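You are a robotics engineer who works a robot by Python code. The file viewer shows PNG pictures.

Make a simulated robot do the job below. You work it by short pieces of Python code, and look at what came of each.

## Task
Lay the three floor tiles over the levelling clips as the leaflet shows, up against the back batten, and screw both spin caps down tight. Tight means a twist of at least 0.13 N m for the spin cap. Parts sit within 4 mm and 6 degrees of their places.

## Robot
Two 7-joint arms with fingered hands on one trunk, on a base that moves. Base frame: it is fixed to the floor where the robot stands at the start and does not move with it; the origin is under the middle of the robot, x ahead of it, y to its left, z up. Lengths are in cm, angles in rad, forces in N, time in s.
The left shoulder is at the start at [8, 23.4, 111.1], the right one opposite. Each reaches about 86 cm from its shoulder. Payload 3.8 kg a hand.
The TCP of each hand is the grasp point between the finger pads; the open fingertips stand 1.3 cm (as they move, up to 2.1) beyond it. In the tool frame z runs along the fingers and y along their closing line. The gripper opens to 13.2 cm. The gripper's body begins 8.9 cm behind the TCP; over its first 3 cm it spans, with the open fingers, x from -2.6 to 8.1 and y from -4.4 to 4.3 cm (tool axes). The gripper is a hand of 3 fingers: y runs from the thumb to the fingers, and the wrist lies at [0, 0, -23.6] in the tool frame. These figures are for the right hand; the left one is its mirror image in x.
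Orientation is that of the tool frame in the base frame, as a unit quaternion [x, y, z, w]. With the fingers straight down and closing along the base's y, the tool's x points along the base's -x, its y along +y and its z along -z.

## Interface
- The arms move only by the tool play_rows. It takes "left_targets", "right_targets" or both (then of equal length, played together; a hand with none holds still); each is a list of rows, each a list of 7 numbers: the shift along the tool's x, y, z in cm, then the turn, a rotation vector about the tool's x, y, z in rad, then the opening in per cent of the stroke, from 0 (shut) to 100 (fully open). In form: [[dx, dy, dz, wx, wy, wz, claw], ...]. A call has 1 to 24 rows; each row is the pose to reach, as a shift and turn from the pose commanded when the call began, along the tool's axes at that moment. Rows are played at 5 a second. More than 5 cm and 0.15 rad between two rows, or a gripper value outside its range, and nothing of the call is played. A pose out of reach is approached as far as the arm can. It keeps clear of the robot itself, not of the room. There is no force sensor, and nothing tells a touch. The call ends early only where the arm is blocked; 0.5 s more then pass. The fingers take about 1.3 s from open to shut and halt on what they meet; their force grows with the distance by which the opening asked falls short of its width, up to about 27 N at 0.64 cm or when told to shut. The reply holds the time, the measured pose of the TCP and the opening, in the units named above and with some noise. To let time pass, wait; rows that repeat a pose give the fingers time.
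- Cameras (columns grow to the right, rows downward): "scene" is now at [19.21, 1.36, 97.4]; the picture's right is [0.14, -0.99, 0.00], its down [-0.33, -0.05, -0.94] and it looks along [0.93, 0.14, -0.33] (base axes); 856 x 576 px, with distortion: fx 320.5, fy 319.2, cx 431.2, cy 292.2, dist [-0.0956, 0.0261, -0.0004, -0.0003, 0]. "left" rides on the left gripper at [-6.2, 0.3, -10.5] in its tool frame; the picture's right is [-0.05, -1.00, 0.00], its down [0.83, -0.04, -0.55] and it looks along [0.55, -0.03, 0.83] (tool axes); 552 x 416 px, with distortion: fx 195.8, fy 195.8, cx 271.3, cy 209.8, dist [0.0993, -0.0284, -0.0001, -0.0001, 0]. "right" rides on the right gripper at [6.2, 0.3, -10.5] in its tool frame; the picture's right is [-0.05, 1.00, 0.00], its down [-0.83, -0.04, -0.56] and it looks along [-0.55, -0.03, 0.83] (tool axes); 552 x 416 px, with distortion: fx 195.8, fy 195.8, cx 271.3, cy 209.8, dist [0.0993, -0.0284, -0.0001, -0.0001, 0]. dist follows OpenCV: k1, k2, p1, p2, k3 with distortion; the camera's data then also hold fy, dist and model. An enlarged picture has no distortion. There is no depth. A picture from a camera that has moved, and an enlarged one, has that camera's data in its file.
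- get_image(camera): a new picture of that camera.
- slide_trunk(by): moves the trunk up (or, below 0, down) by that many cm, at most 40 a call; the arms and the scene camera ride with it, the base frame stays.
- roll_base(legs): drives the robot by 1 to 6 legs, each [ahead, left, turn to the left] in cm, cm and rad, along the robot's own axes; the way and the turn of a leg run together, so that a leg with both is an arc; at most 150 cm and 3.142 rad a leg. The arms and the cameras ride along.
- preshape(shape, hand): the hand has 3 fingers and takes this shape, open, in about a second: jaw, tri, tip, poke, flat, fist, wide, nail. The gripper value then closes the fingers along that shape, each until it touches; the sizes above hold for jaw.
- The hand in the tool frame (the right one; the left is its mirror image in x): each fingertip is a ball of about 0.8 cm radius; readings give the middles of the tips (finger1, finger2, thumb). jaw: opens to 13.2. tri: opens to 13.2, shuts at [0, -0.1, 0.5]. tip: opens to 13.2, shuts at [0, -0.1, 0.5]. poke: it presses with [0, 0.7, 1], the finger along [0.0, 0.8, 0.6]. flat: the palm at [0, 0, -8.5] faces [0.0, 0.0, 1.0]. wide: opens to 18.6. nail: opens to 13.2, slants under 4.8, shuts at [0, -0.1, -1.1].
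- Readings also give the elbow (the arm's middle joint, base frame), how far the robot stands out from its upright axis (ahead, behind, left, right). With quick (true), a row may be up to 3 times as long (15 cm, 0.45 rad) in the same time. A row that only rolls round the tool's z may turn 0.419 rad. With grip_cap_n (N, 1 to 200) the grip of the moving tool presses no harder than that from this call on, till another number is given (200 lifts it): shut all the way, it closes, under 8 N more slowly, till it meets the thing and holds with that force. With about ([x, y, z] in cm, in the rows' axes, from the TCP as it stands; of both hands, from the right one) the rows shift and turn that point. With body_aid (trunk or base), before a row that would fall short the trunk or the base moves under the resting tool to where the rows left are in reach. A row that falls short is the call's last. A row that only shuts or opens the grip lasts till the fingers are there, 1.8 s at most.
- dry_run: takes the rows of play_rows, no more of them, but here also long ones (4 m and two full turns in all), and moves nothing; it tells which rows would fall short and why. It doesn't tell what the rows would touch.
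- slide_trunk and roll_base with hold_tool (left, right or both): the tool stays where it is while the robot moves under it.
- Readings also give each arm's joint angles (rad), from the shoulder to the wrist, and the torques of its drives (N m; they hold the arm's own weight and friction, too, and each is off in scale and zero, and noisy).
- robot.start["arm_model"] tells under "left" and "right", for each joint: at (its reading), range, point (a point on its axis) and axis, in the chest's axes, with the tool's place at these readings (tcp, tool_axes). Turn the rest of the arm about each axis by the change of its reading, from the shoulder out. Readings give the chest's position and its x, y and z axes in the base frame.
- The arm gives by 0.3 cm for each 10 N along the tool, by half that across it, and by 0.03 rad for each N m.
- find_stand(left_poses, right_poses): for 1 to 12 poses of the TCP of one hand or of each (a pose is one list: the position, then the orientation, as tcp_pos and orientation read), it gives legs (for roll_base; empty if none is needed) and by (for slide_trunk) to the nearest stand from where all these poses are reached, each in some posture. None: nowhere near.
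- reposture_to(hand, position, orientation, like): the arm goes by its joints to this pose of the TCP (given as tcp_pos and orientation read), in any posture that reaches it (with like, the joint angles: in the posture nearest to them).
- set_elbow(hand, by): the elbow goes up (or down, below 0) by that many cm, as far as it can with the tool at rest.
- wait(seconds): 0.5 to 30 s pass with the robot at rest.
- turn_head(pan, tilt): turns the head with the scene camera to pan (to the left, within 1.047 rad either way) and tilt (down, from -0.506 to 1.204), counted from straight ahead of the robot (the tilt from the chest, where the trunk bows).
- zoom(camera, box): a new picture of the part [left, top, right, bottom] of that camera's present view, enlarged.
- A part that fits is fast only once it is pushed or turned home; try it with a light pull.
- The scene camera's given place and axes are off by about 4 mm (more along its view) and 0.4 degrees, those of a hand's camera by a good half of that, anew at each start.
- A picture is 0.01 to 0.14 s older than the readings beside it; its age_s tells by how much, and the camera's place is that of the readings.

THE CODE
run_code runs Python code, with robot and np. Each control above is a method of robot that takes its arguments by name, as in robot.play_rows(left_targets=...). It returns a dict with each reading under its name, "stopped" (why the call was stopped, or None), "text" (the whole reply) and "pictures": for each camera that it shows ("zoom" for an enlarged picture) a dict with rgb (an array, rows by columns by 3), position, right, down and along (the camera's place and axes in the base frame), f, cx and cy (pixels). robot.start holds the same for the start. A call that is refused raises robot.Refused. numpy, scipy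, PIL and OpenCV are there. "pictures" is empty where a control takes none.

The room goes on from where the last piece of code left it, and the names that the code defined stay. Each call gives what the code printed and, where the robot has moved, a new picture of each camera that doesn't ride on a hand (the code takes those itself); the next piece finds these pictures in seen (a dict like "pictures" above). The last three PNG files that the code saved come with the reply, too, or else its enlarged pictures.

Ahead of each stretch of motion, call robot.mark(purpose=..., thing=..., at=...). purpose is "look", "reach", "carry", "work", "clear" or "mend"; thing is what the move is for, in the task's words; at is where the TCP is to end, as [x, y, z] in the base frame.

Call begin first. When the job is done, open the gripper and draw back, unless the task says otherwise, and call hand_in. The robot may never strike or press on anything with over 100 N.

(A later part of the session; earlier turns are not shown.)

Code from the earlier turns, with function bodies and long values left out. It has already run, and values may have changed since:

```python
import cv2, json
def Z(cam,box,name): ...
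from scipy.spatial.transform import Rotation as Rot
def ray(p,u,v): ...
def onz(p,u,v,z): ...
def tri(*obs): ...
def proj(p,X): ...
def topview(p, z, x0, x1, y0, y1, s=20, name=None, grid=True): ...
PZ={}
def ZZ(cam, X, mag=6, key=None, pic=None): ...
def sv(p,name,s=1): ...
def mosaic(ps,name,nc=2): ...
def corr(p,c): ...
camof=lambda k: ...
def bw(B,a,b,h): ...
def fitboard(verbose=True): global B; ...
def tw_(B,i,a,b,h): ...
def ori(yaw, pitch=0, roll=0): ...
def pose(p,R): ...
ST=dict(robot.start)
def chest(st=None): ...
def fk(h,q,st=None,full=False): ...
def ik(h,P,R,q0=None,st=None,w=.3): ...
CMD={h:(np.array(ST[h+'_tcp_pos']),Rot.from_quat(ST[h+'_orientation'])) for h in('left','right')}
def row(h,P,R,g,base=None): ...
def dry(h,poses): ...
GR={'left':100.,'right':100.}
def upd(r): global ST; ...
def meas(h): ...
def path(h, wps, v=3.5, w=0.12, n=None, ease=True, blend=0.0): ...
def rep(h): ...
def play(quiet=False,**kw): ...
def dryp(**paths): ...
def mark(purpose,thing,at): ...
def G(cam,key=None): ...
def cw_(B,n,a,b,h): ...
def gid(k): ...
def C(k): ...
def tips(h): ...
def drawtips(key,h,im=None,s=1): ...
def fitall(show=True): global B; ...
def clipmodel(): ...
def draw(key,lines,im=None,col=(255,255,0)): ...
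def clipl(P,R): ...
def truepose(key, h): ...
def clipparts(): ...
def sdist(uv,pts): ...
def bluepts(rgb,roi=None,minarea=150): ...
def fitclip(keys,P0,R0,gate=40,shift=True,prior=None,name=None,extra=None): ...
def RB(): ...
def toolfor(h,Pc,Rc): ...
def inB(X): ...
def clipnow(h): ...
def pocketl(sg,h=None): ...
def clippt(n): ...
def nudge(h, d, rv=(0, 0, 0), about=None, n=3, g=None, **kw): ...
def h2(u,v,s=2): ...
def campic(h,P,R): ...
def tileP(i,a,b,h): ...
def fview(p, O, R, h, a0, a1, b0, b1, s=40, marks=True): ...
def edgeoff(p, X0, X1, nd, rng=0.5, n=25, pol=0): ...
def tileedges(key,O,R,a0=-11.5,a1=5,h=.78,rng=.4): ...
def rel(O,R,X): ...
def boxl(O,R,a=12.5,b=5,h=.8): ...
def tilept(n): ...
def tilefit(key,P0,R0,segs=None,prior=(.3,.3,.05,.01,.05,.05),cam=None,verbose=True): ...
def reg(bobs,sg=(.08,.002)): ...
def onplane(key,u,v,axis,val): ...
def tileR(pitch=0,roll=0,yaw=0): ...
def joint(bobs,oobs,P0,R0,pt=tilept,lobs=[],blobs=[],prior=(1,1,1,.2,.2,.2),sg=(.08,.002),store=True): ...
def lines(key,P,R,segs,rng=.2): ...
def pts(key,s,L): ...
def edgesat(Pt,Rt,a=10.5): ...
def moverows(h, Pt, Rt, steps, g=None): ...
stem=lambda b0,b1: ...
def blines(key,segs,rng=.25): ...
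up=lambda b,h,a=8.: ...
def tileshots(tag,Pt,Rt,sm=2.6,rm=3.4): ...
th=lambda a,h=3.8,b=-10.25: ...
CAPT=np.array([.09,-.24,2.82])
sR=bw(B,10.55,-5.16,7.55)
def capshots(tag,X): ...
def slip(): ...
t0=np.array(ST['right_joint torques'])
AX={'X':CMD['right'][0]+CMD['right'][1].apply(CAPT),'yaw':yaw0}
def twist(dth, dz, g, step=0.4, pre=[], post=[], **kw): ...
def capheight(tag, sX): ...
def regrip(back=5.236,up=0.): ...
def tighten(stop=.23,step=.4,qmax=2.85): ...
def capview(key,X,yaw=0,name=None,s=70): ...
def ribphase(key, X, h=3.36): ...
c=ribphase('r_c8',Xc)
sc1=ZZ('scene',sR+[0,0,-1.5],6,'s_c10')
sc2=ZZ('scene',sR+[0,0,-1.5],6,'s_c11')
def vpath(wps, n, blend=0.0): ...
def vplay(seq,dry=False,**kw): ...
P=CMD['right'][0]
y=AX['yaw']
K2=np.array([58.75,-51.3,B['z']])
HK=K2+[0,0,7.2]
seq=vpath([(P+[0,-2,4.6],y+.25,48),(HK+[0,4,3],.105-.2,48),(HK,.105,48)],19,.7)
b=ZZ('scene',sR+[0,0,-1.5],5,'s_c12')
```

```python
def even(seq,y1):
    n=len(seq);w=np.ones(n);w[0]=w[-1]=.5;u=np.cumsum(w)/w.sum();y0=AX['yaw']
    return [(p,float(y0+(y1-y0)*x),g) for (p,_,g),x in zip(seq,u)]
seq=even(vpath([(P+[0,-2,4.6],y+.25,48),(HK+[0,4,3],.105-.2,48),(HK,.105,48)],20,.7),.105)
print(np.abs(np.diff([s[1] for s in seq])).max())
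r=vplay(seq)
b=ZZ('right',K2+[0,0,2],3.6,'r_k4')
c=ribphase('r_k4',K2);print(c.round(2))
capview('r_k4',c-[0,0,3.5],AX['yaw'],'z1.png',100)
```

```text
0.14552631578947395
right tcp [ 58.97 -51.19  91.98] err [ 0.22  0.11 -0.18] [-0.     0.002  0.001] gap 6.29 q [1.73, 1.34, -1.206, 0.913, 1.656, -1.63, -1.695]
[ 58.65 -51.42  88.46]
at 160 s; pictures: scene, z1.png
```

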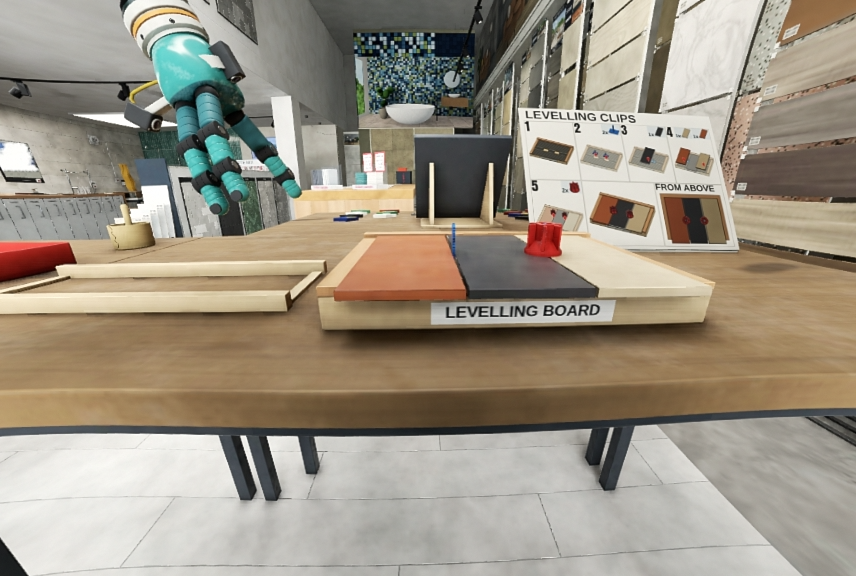

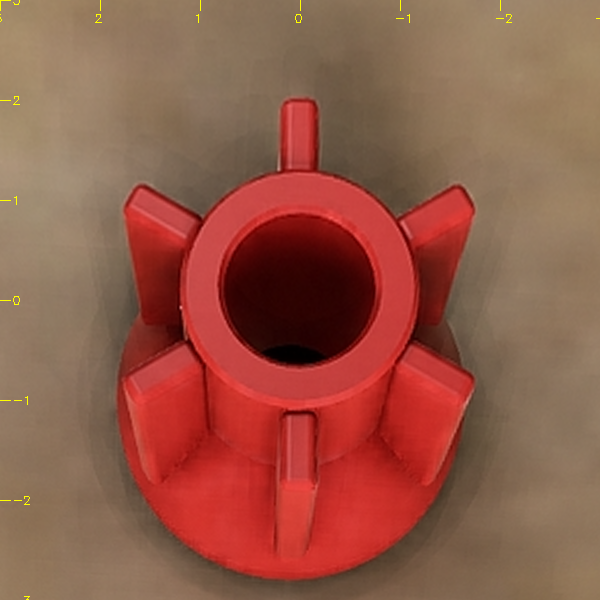

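```python
y=AX['yaw'];gk=np.array([HK[0]-.1,HK[1]+.03,B['z']+2.85])
mark('reach','second spin cap',gk)
r=vplay([(gk+[0,0,z],y,g) for z,g in((3.6,46),(2.4,44),(1.2,42),(.3,41),(0,41),(0,41),(0,10))],grip_cap_n=14)
print(ST['right_fingertips'])
sL=bw(B,10.56,5.18,7.55);yaw0=2.3
Ps=bw(B,10.68,5.13,7.55+.7)-ori(yaw0).apply(CAPT)
mark('carry','second spin cap',Ps)
r=vplay([(gk+[0,0,z],y,10) for z in(.3,1.0,2.2,3.6)])
P,R=meas('right');ZZ('right',P,3,'r_k5')
sv(fview(C('r_k5'),P,Rot.from_euler('z',y),.65,-3.5,3.5,-3.5,3.5,80),'z1.png')
seq=even(vpath([(CMD['right'][0]+[-.3,5,4],y+.1,10),(Ps+[.3,-22,1.5],1.4,10),(Ps+[0,-4,1.3],2.2,10),(Ps,yaw0,10)],20,.7),yaw0)
print([inB(p+ori(y).apply(CAPT)).round(1).tolist() for p,y,g in seq]);print(vplay(seq,dry=True),ik('right',Ps,ori(yaw0)))
```

```text
right tcp [ 58.79 -51.24  87.71] err [ 0.14  0.03 -0.1 ] [0.002 0.002 0.001] gap 2.71 q [1.637, 1.335, -1.196, 0.949, 1.662, -1.546, -1.679]
[[1.27, 2.0, 0.55], [-1.21, 2.03, 0.51], [0.02, -2.04, 0.23]]
right tcp [ 58.75 -51.2   91.41] err [0.1  0.07 0.  ] [-0.     0.002  0.001] gap 2.71 q [1.698, 1.349, -1.175, 0.941, 1.646, -1.623, -1.681]
[[4.6, -49.8, 3.9], [4.8, -48.8, 4.7], [5.0, -47.1, 6.1], [5.3, -44.4, 7.5], [5.5, -40.9, 7.9], [5.8, -37.4, 8.2], [6.0, -33.8, 8.5], [6.3, -30.3, 8.7], [6.5, -26.7, 9.0], [6.7, -23.1, 9.3], [7.0, -19.6, 9.5], [7.3, -16.0, 9.7], [7.9, -12.5, 9.7], [8.4, -8.9, 9.7], [9.0, -5.4, 9.6], [9.5, -1.8, 9.6], [10.0, 1.3, 9.3], [10.4, 3.4, 8.8], [10.6, 4.7, 8.4], [10.7, 5.1, 8.2]]
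every row is in reach
right fingertips at the last pose, as now bent (base frame): [[54.2, 1.8, 95.5], [52.6, 3.5, 95.5], [56.5, 5.4, 95.7]] (array([ 2.07,  0.49, -1.2 ,  1.18,  1.63, -1.72, -2.72]), 0.01)
at 164 s; pictures: scene, z1.png
```

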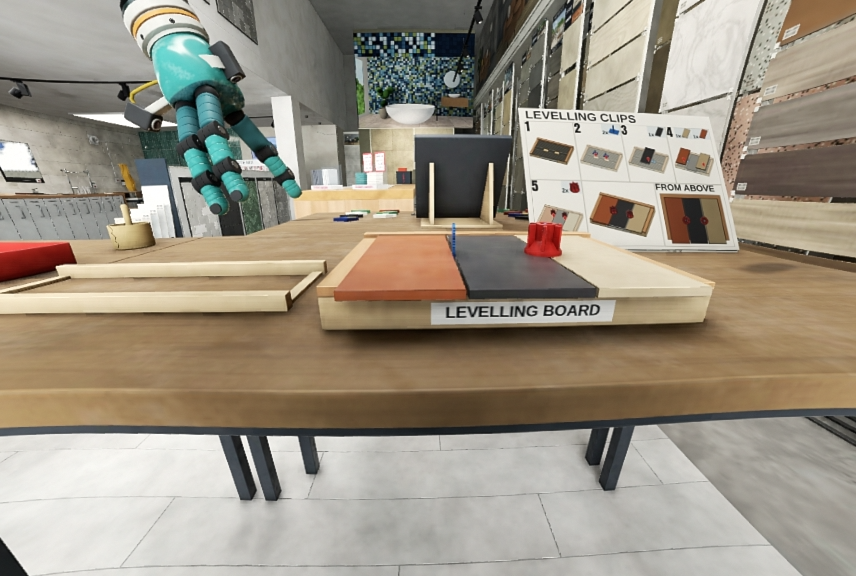

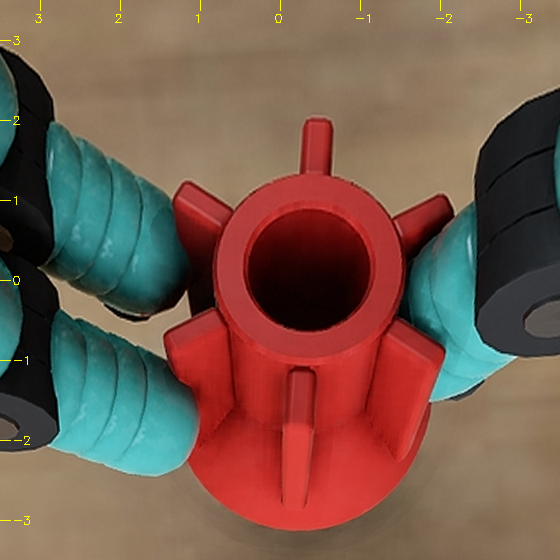

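```python
CAPT=np.array([0.0,-.35,2.74])
Ps=bw(B,10.68,5.13,7.55+.7)-ori(yaw0).apply(CAPT)
seq=even(vpath([(CMD['right'][0]+[-.3,5,4],y+.1,10),(Ps+[.3,-22,1.5],1.4,10),(Ps+[0,-4,1.3],2.2,10),(Ps,yaw0,10)],20,.7),yaw0)
mark('carry','second spin cap',Ps)
r=vplay(seq)
capshots('d1',sL+[0,0,.5])
ref=robot.zoom(camera='right',box=[180,100,380,250])['pictures']['zoom']
```

```text
right tcp [54.88  3.97 95.93] err [ 0.01  0.2  -0.02] [ 0.002 -0.001  0.001] gap 2.71 q [2.065, 0.485, -1.187, 1.176, 1.621, -1.724, -2.723]
at 168 s; pictures: scene, z1.png, z2.png
```

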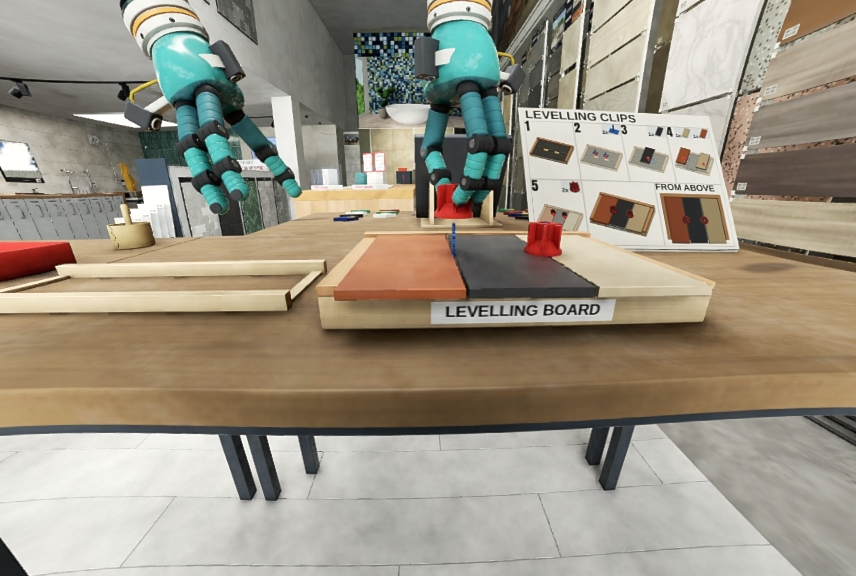

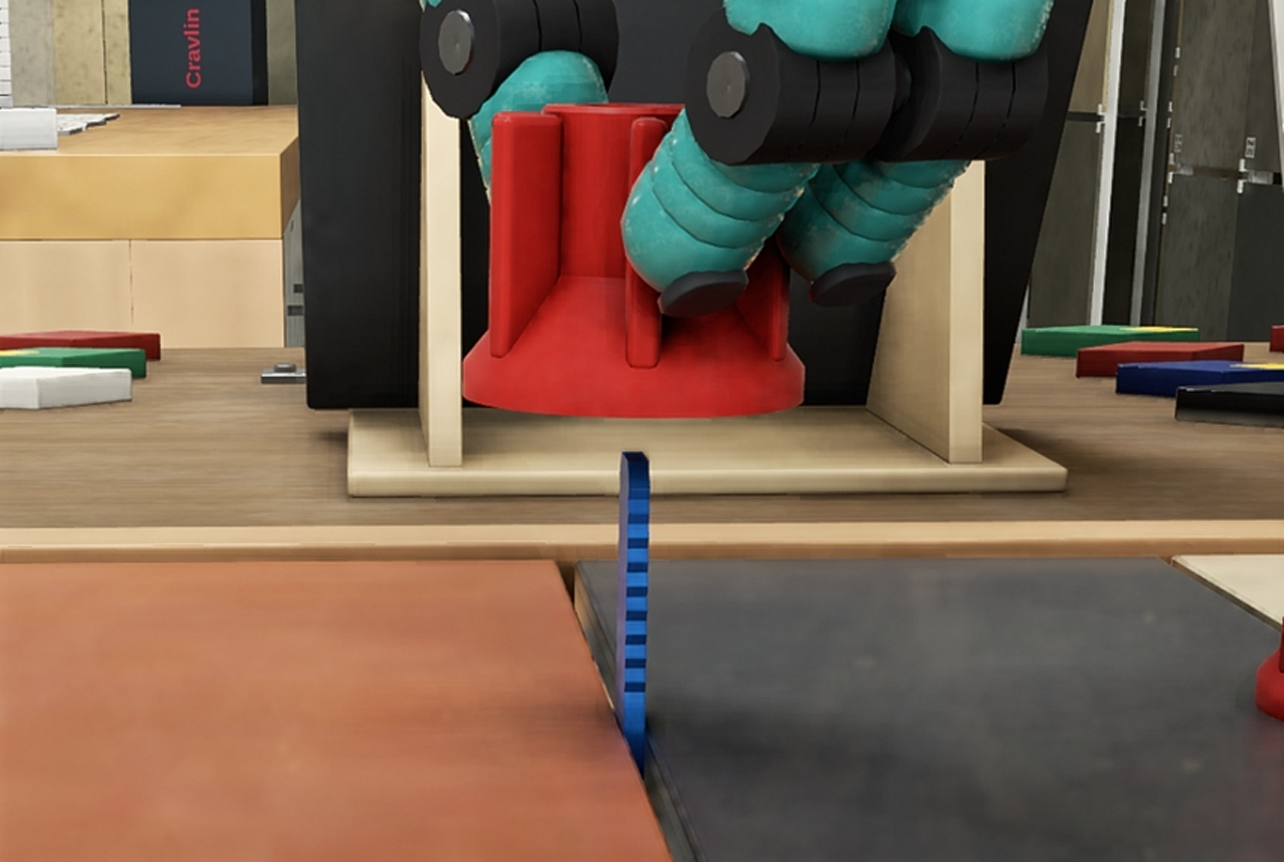

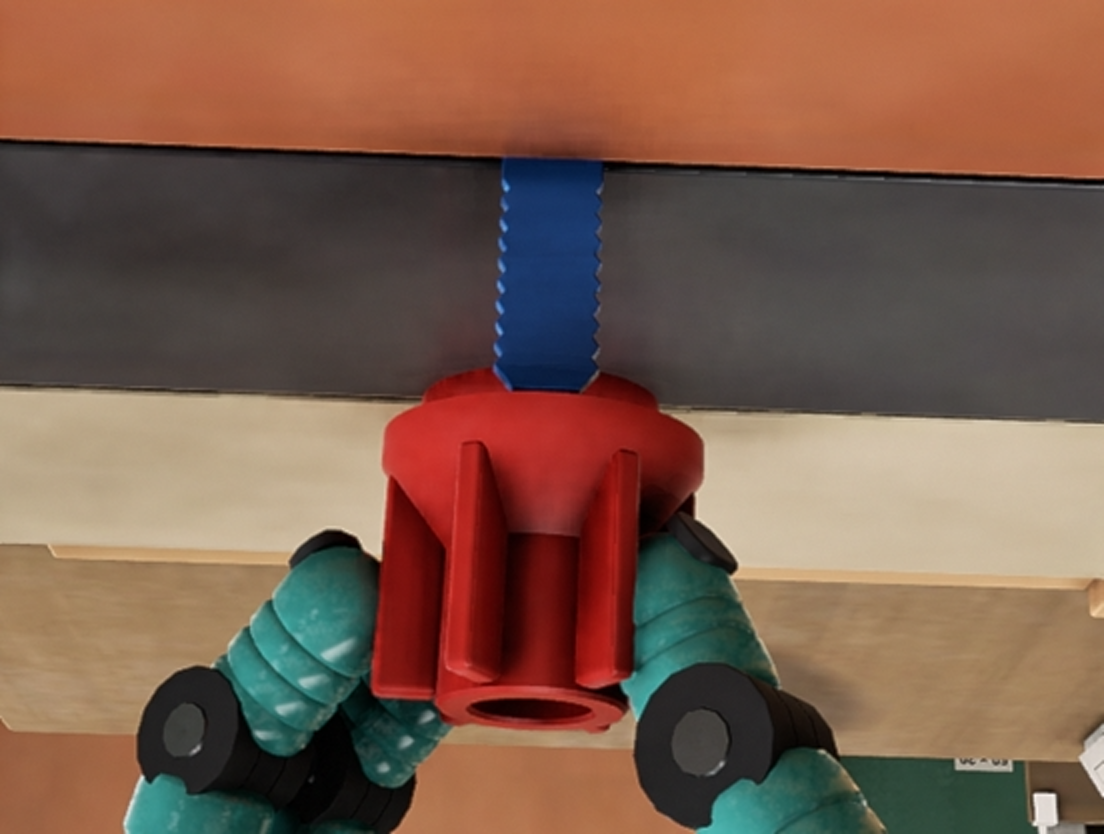

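```python
P=CMD['right'][0].copy()
mark('carry','second spin cap',P+[0,0,-3.05])
vplay([(P+[0,0,-z],AX['yaw'],10) for z in (.3,.75,1.2,1.6)])
t1=np.array(ST['right_joint torques']);print(t1,t1-t0)
t0=t1
capshots('L1',sL+[0,0,-1]);slip();
```

```text
right tcp [54.96  3.8  94.34] err [ 0.09  0.03 -0.01] [ 0.001 -0.003 -0.002] gap 2.71 q [2.037, 0.483, -1.196, 1.192, 1.602, -1.702, -2.716]
[16.15  4.35  5.75 -0.33  0.14 -0.11  0.14] [ 0.53  0.31 -0.04  0.3   0.02 -0.04  0.05]
z3.png cell 552 417
at 169 s; pictures: scene, z1.png, z2.png, z3.png
```

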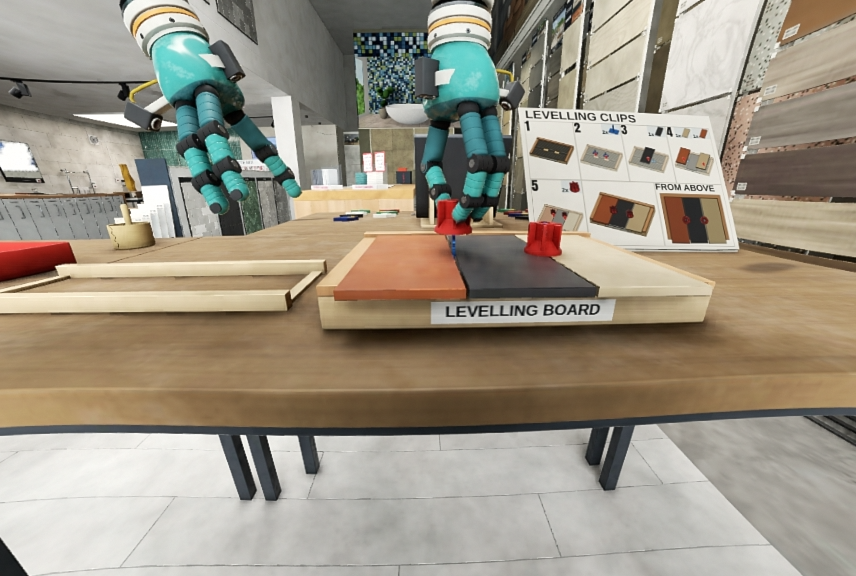

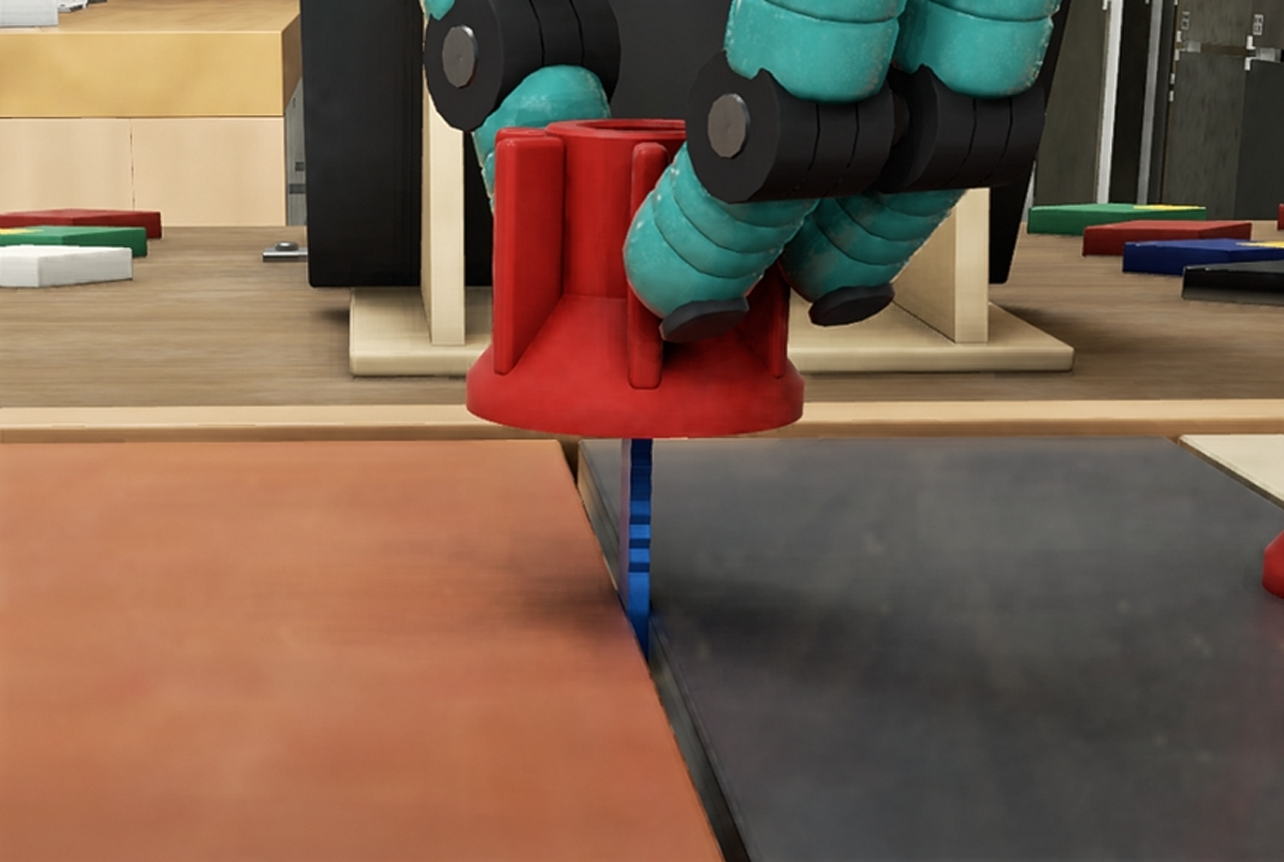

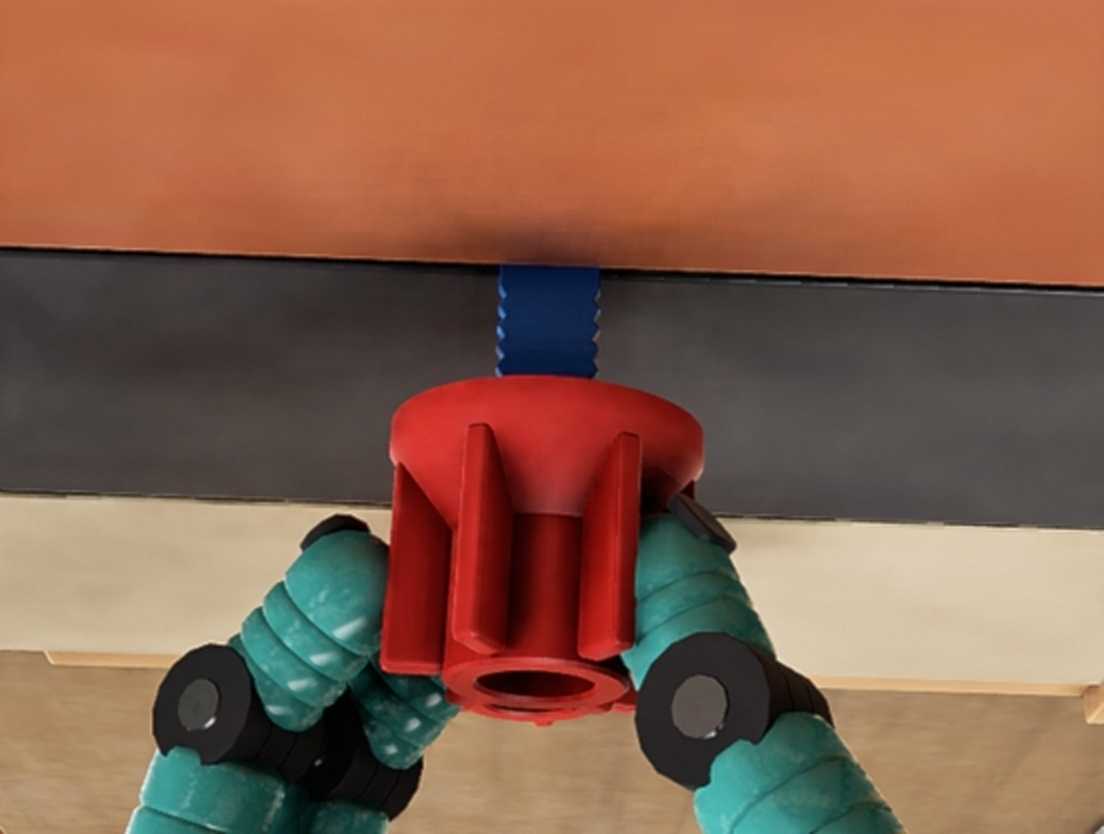

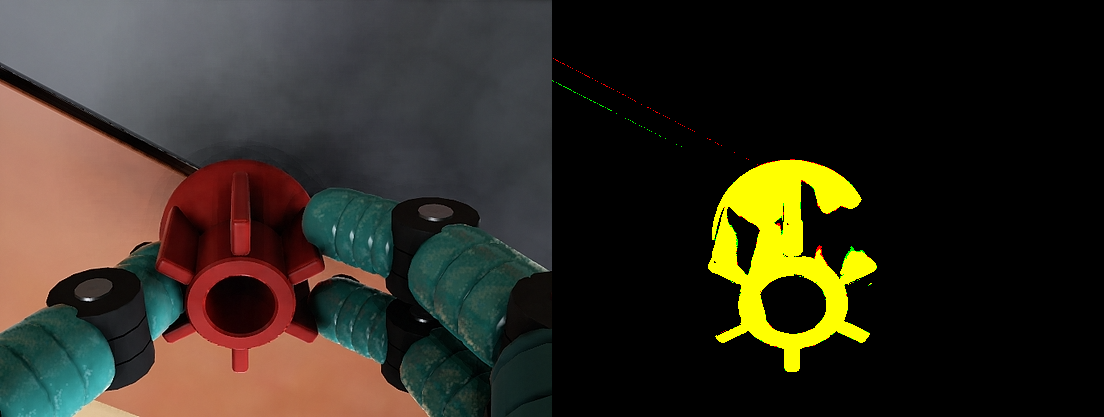

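```python
vplay([(P+[0,0,-z],AX['yaw'],10) for z in (2.0,2.5,2.85,3.08)])
AX['X']=CMD['right'][0]+CMD['right'][1].apply(CAPT);print(inB(AX['X']))
t1=np.array(ST['right_joint torques']);print(t1,(t1-t0).round(2))
print(capheight('L2',sL))
capshots('L2',sL+[0,0,-1]);slip();
```

```text
right tcp [54.97  3.92 92.99] err [0.1  0.15 0.12] [ 0.001 -0.003 -0.002] gap 2.68 q [2.014, 0.482, -1.201, 1.203, 1.587, -1.684, -2.712]
[10.68  5.13  5.17]
[13.89  4.    4.67 -0.09  0.15  0.25  0.13] [-2.26 -0.35 -1.08  0.24  0.01  0.36 -0.01]
(np.float64(5.381), 5.367)
z3.png cell 552 417
at 171 s; pictures: scene, z1.png, z2.png, z3.png
```

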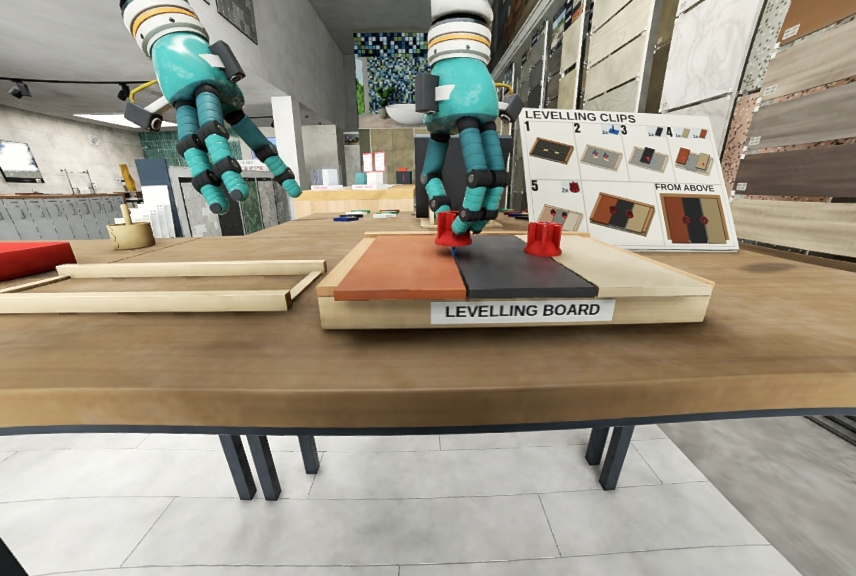

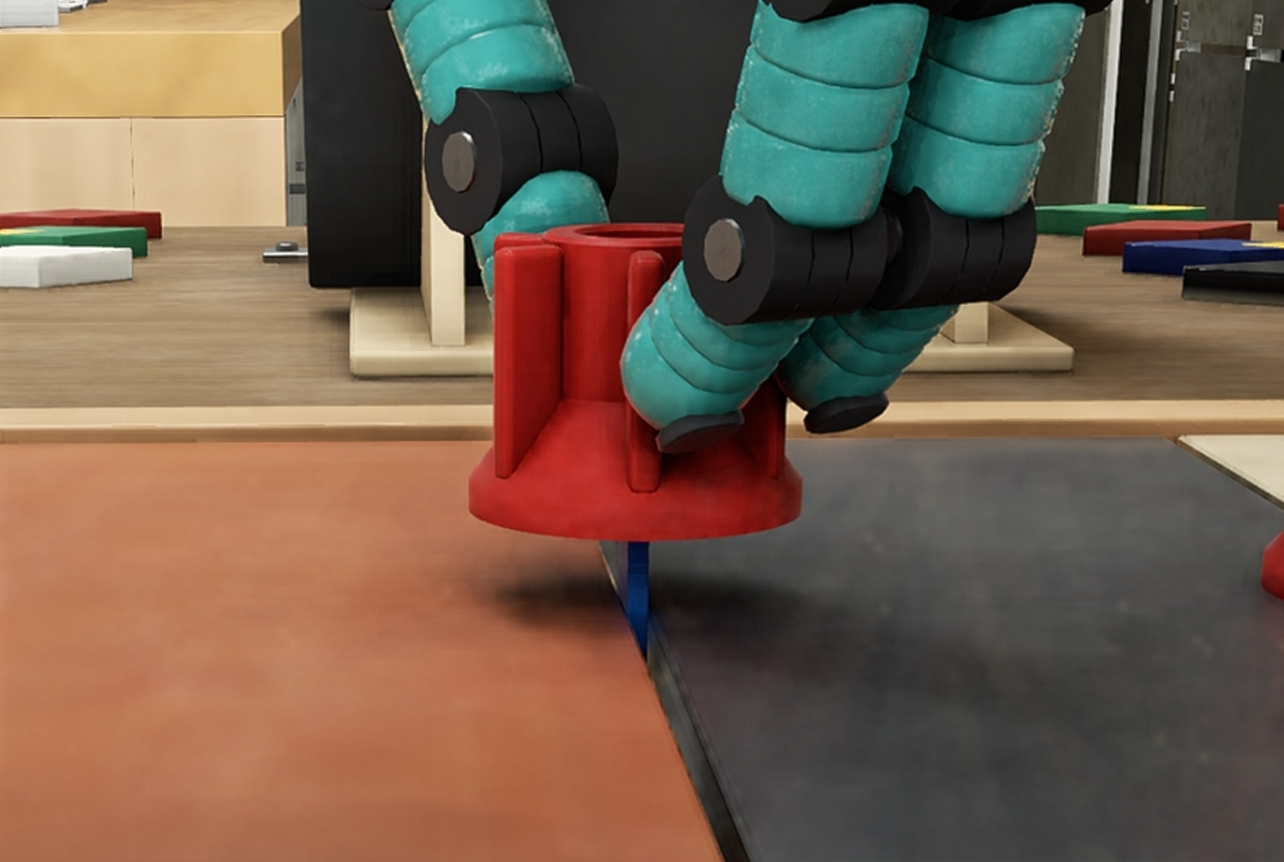

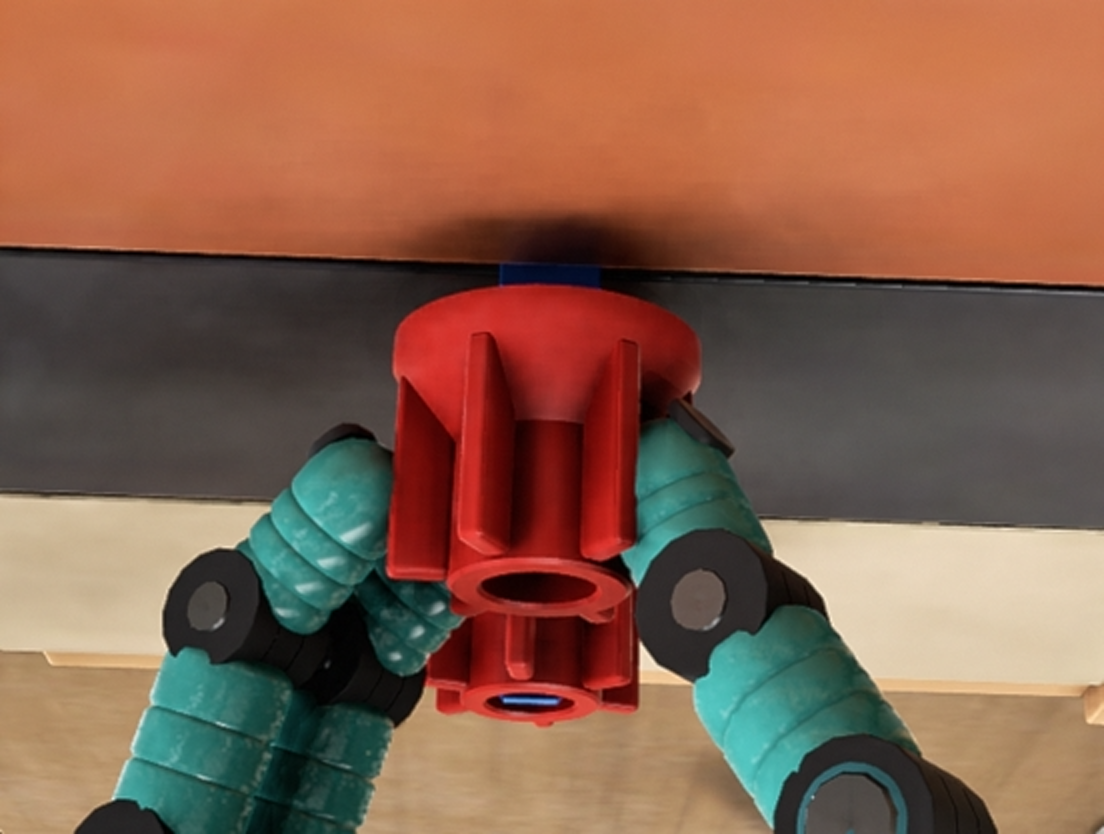

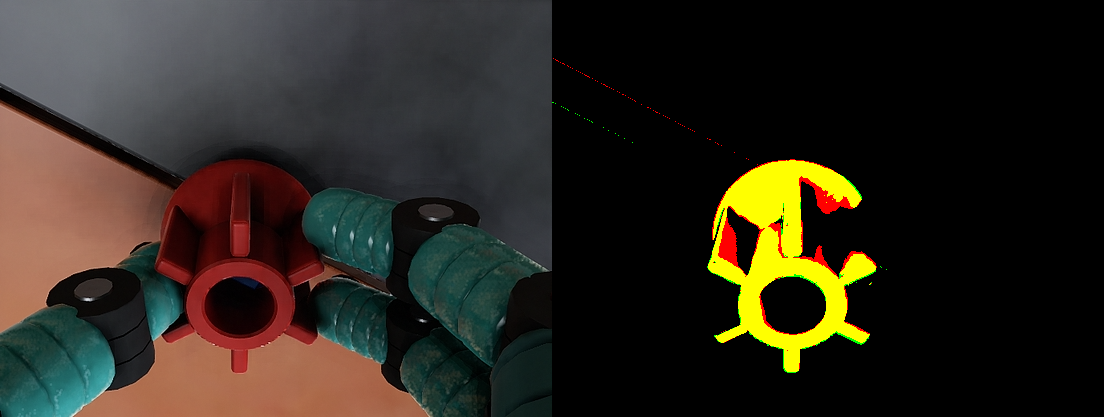

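```python
mark('work','second spin cap',AX['X']+[0,0,2.74-1.1])
twist(5.236,.19,10)
print(capheight('L3',sL))
capshots('L3',sL+[0,0,-1]);slip();
```

```text
h 4.98 err [0.01 0.12 0.12] [ 0.002  0.002 -0.003] gap 2.68 q7 2.506 dtq [-1.81  0.94 -1.12 -0.23 -0.21 -0.19  0.  ]
(np.float64(5.175), 5.159)
z3.png cell 552 417
at 174 s; pictures: scene, z1.png, z2.png, z3.png
```

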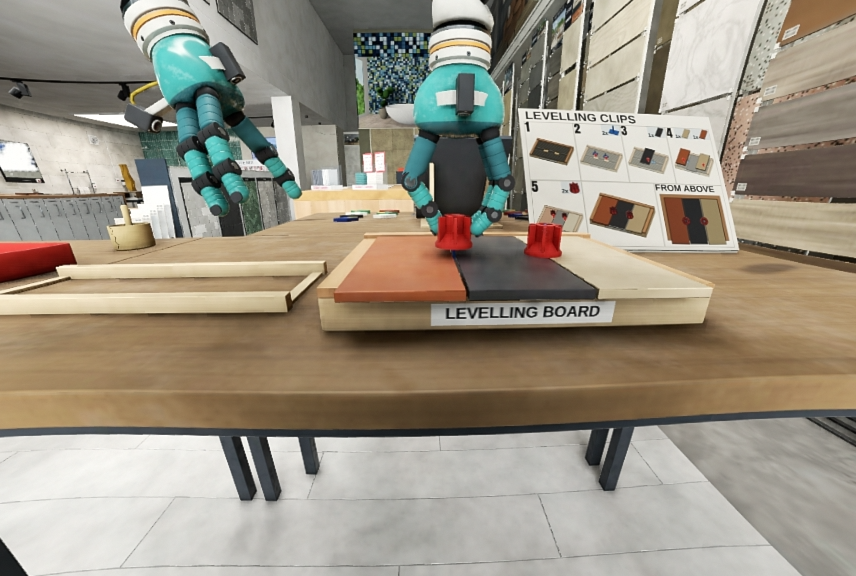

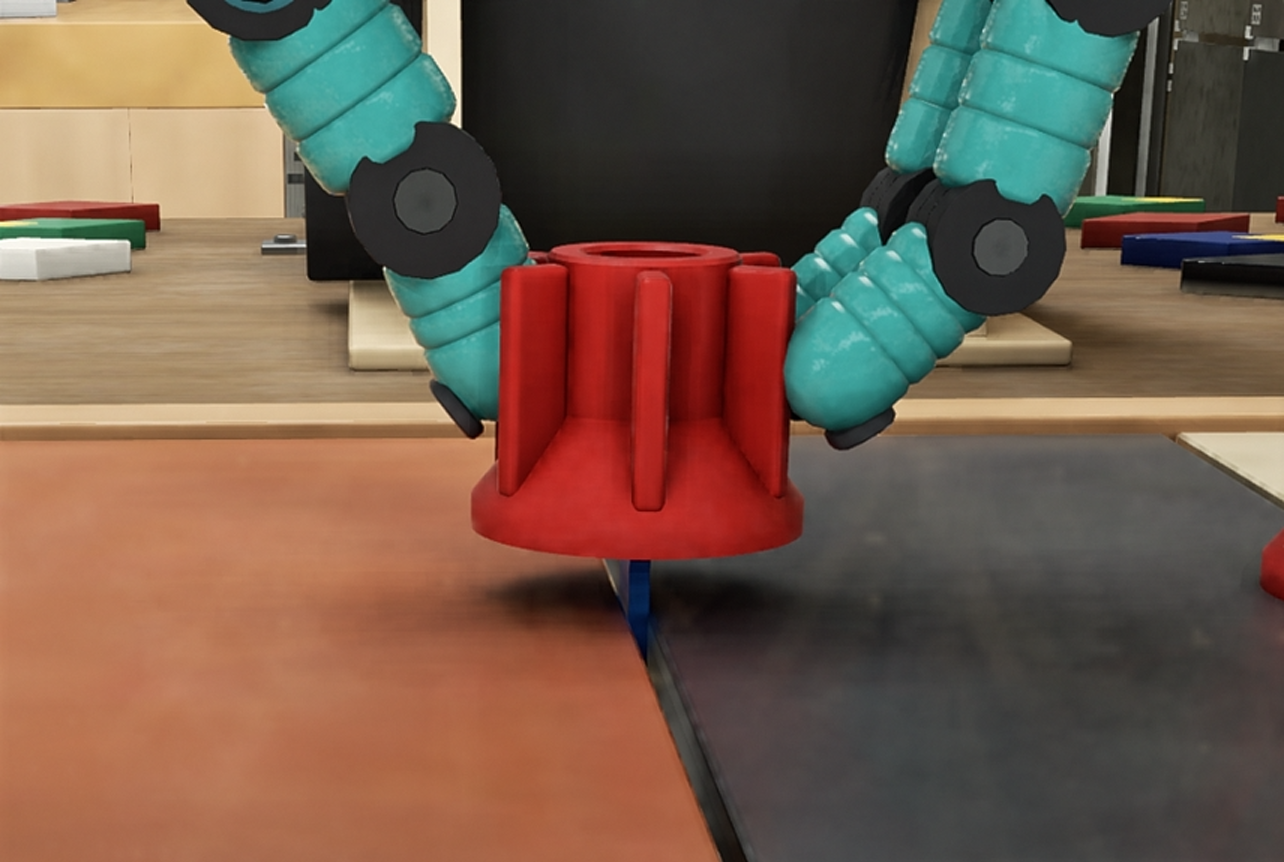

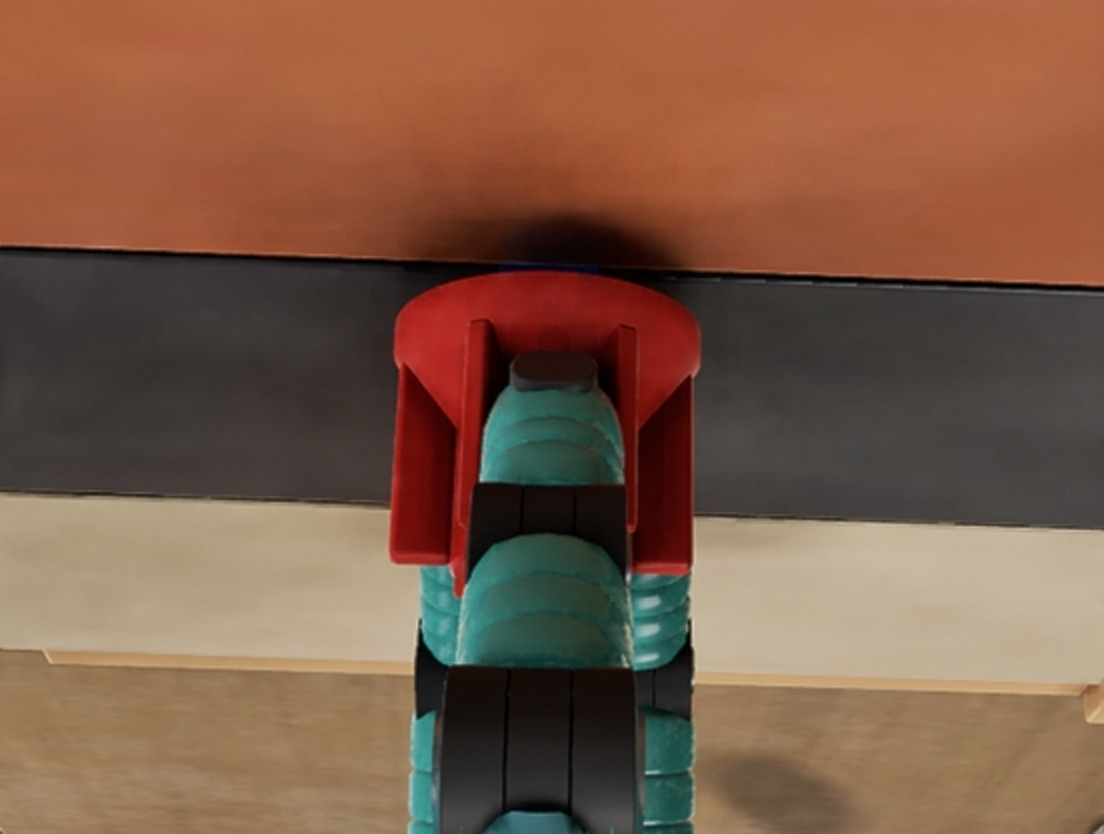

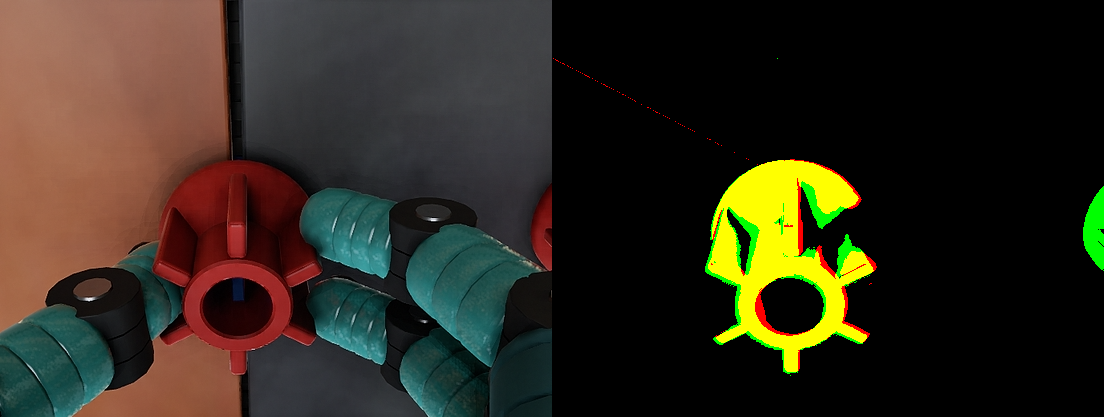

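```python
regrip(up=.18)
twist(5.236,.26,10)
print(capheight('L4',sL))
capshots('L4',sL+[0,0,-1]);slip();
```

```text
h 5.16 err [ 0.04 -0.05 -0.08] [-0.002  0.005 -0.001] gap 2.76 q7 -2.716 dtq [ 0.7  -0.46  0.36 -0.07  0.2   0.04 -0.05]
h 4.90 err [ 0.11  0.36 -0.08] [ 0.004 -0.004  0.003] gap 2.21 q7 2.506 dtq [ 0.84  0.64 -0.68 -0.43  0.27 -1.22  0.02]
(np.float64(4.916), 4.901)
z3.png cell 552 417
at 183 s; pictures: scene, z1.png, z2.png, z3.png
```

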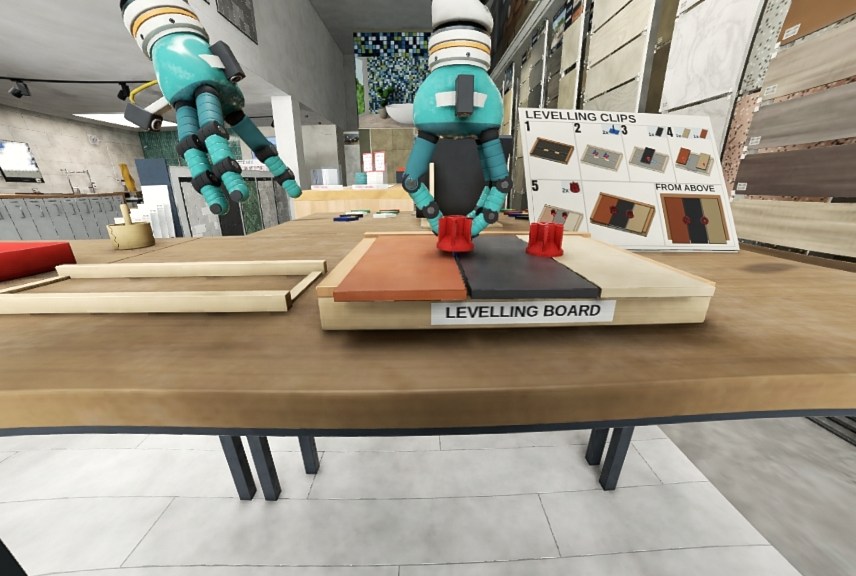

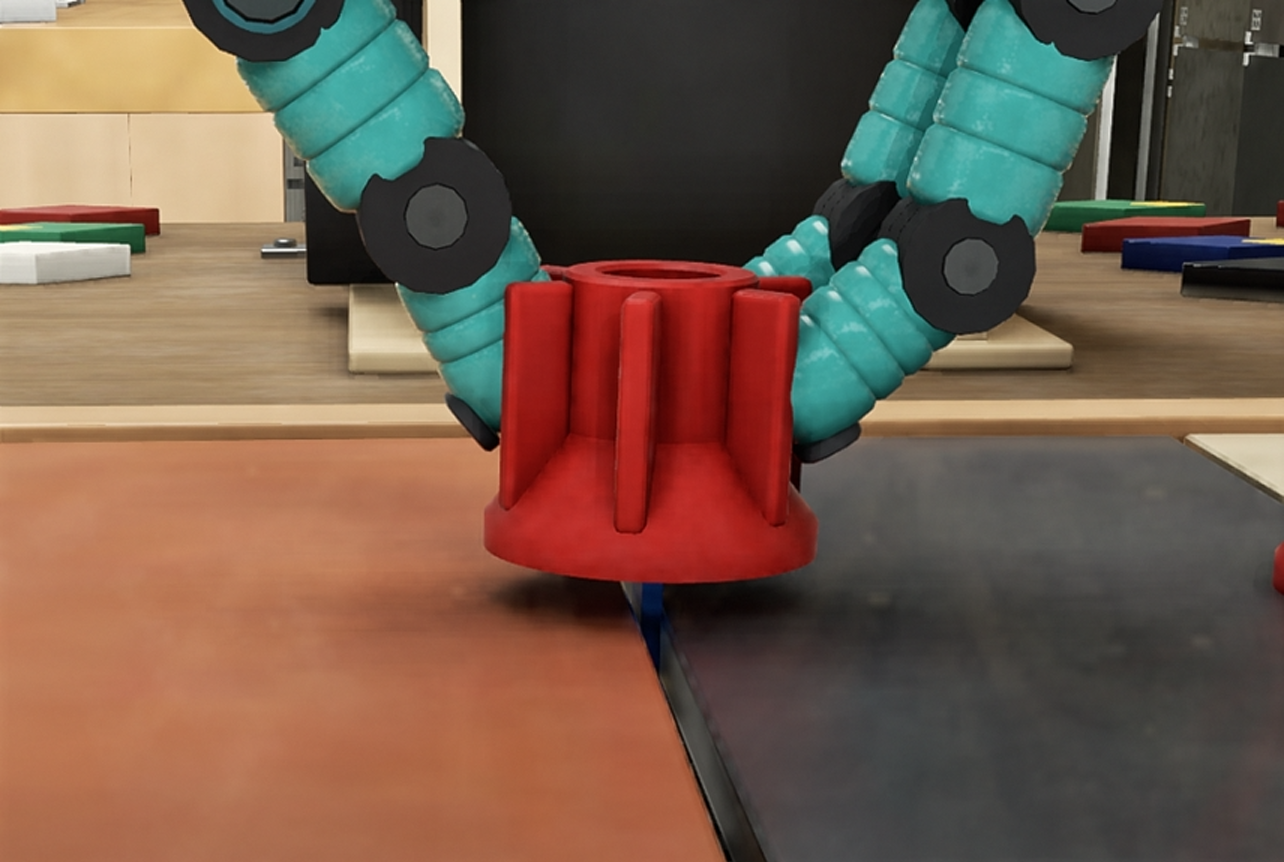

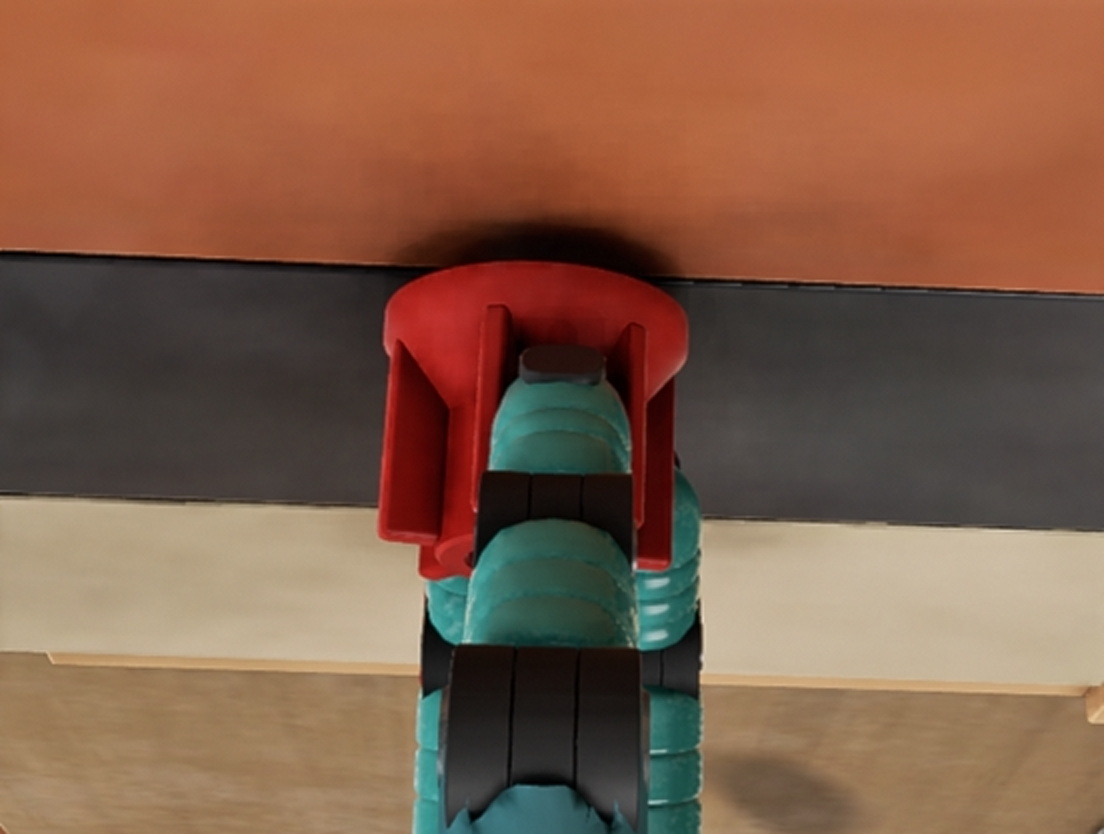

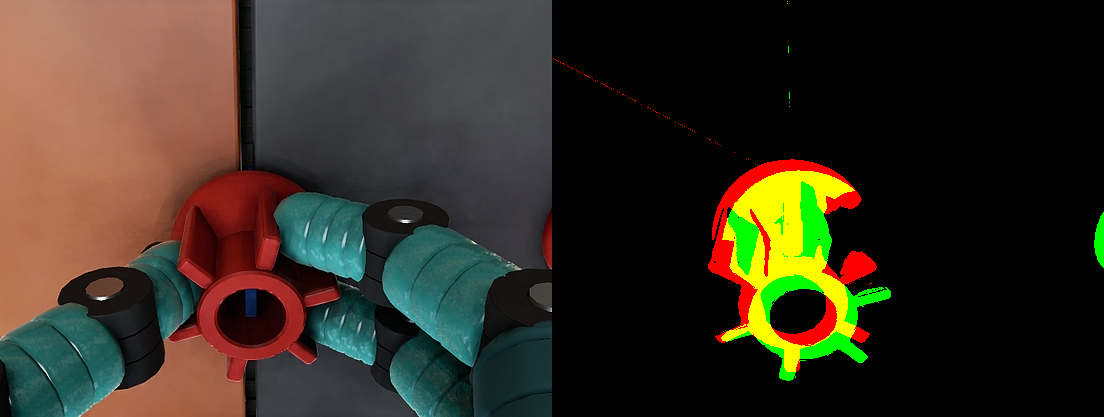

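```python
ps=[ZZ('scene',bw(B,0,b,3.5),5,'s_f%d'%i) for i,b in enumerate((13,5,-5,-13))]
mosaic(ps,'z1.png')
ps=[ZZ('scene',bw(B,23,b,4.2),6,'s_k%d'%i) for i,b in enumerate((12,-12))]
mosaic(ps,'z2.png')
pl=robot.get_image(camera='left')['pictures']['left'];pr=robot.get_image(camera='right')['pictures']['right']
PZ['l_L4f']=pl;PZ['r_L4f']=pr
mosaic([cv2.resize(pl['rgb'],None,fx=1.6,fy=1.6,interpolation=cv2.INTER_CUBIC),cv2.resize(pr['rgb'],None,fx=1.6,fy=1.6,interpolation=cv2.INTER_CUBIC)],'z3.png')
print(list(PZ)[-40:])
print({k:v for k,v in ST.items() if 'right' in k})
```

```text
z1.png cell 856 575
z2.png cell 856 575
z3.png cell 883 666
['l_c4', 's_h2', 's_h3', 's_h4', 's_h5', 's_h6', 's_c5', 'l_c5', 's_h7', 's_h8', 's_c6', 'l_c6', 's_h9', 's_c7', 'l_c7', 'r_c8', 's_c9', 's_c10', 's_c11', 's_c12', 'r_k4', 'r_k5', 's_d1', 'l_d1', 's_L1', 'l_L1', 's_L2', 'l_L2', 's_L3', 'l_L3', 's_L4', 'l_L4', 's_f0', 's_f1', 's_f2', 's_f3', 's_k0', 's_k1', 'l_L4f', 'r_L4f']
{'right_tcp_pos': [55.31, 4.02, 92.52], 'right_orientation': [0.995, 0.104, 0.002, -0.002], 'right_finger_gap': 2.21, 'right_shape': 'tip', 'right_fingertips': [[1.18, 1.27, 0.3], [-1.23, 1.84, 0.37], [0.03, -1.83, 0.39]], 'right_joint angles': [2.039, 0.487, -1.264, 1.185, 1.634, -1.637, 2.506], 'right_joint torques': [16.99, 4.99, 5.07, -0.76, 0.41, -1.33, 0.16], 'right_elbow': [40.15, -21.96, 113.91], "right joints allow a turn about the tool's z of": [0.524, -5.411]}
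at 183 s; pictures: z1.png, z2.png, z3.png
```

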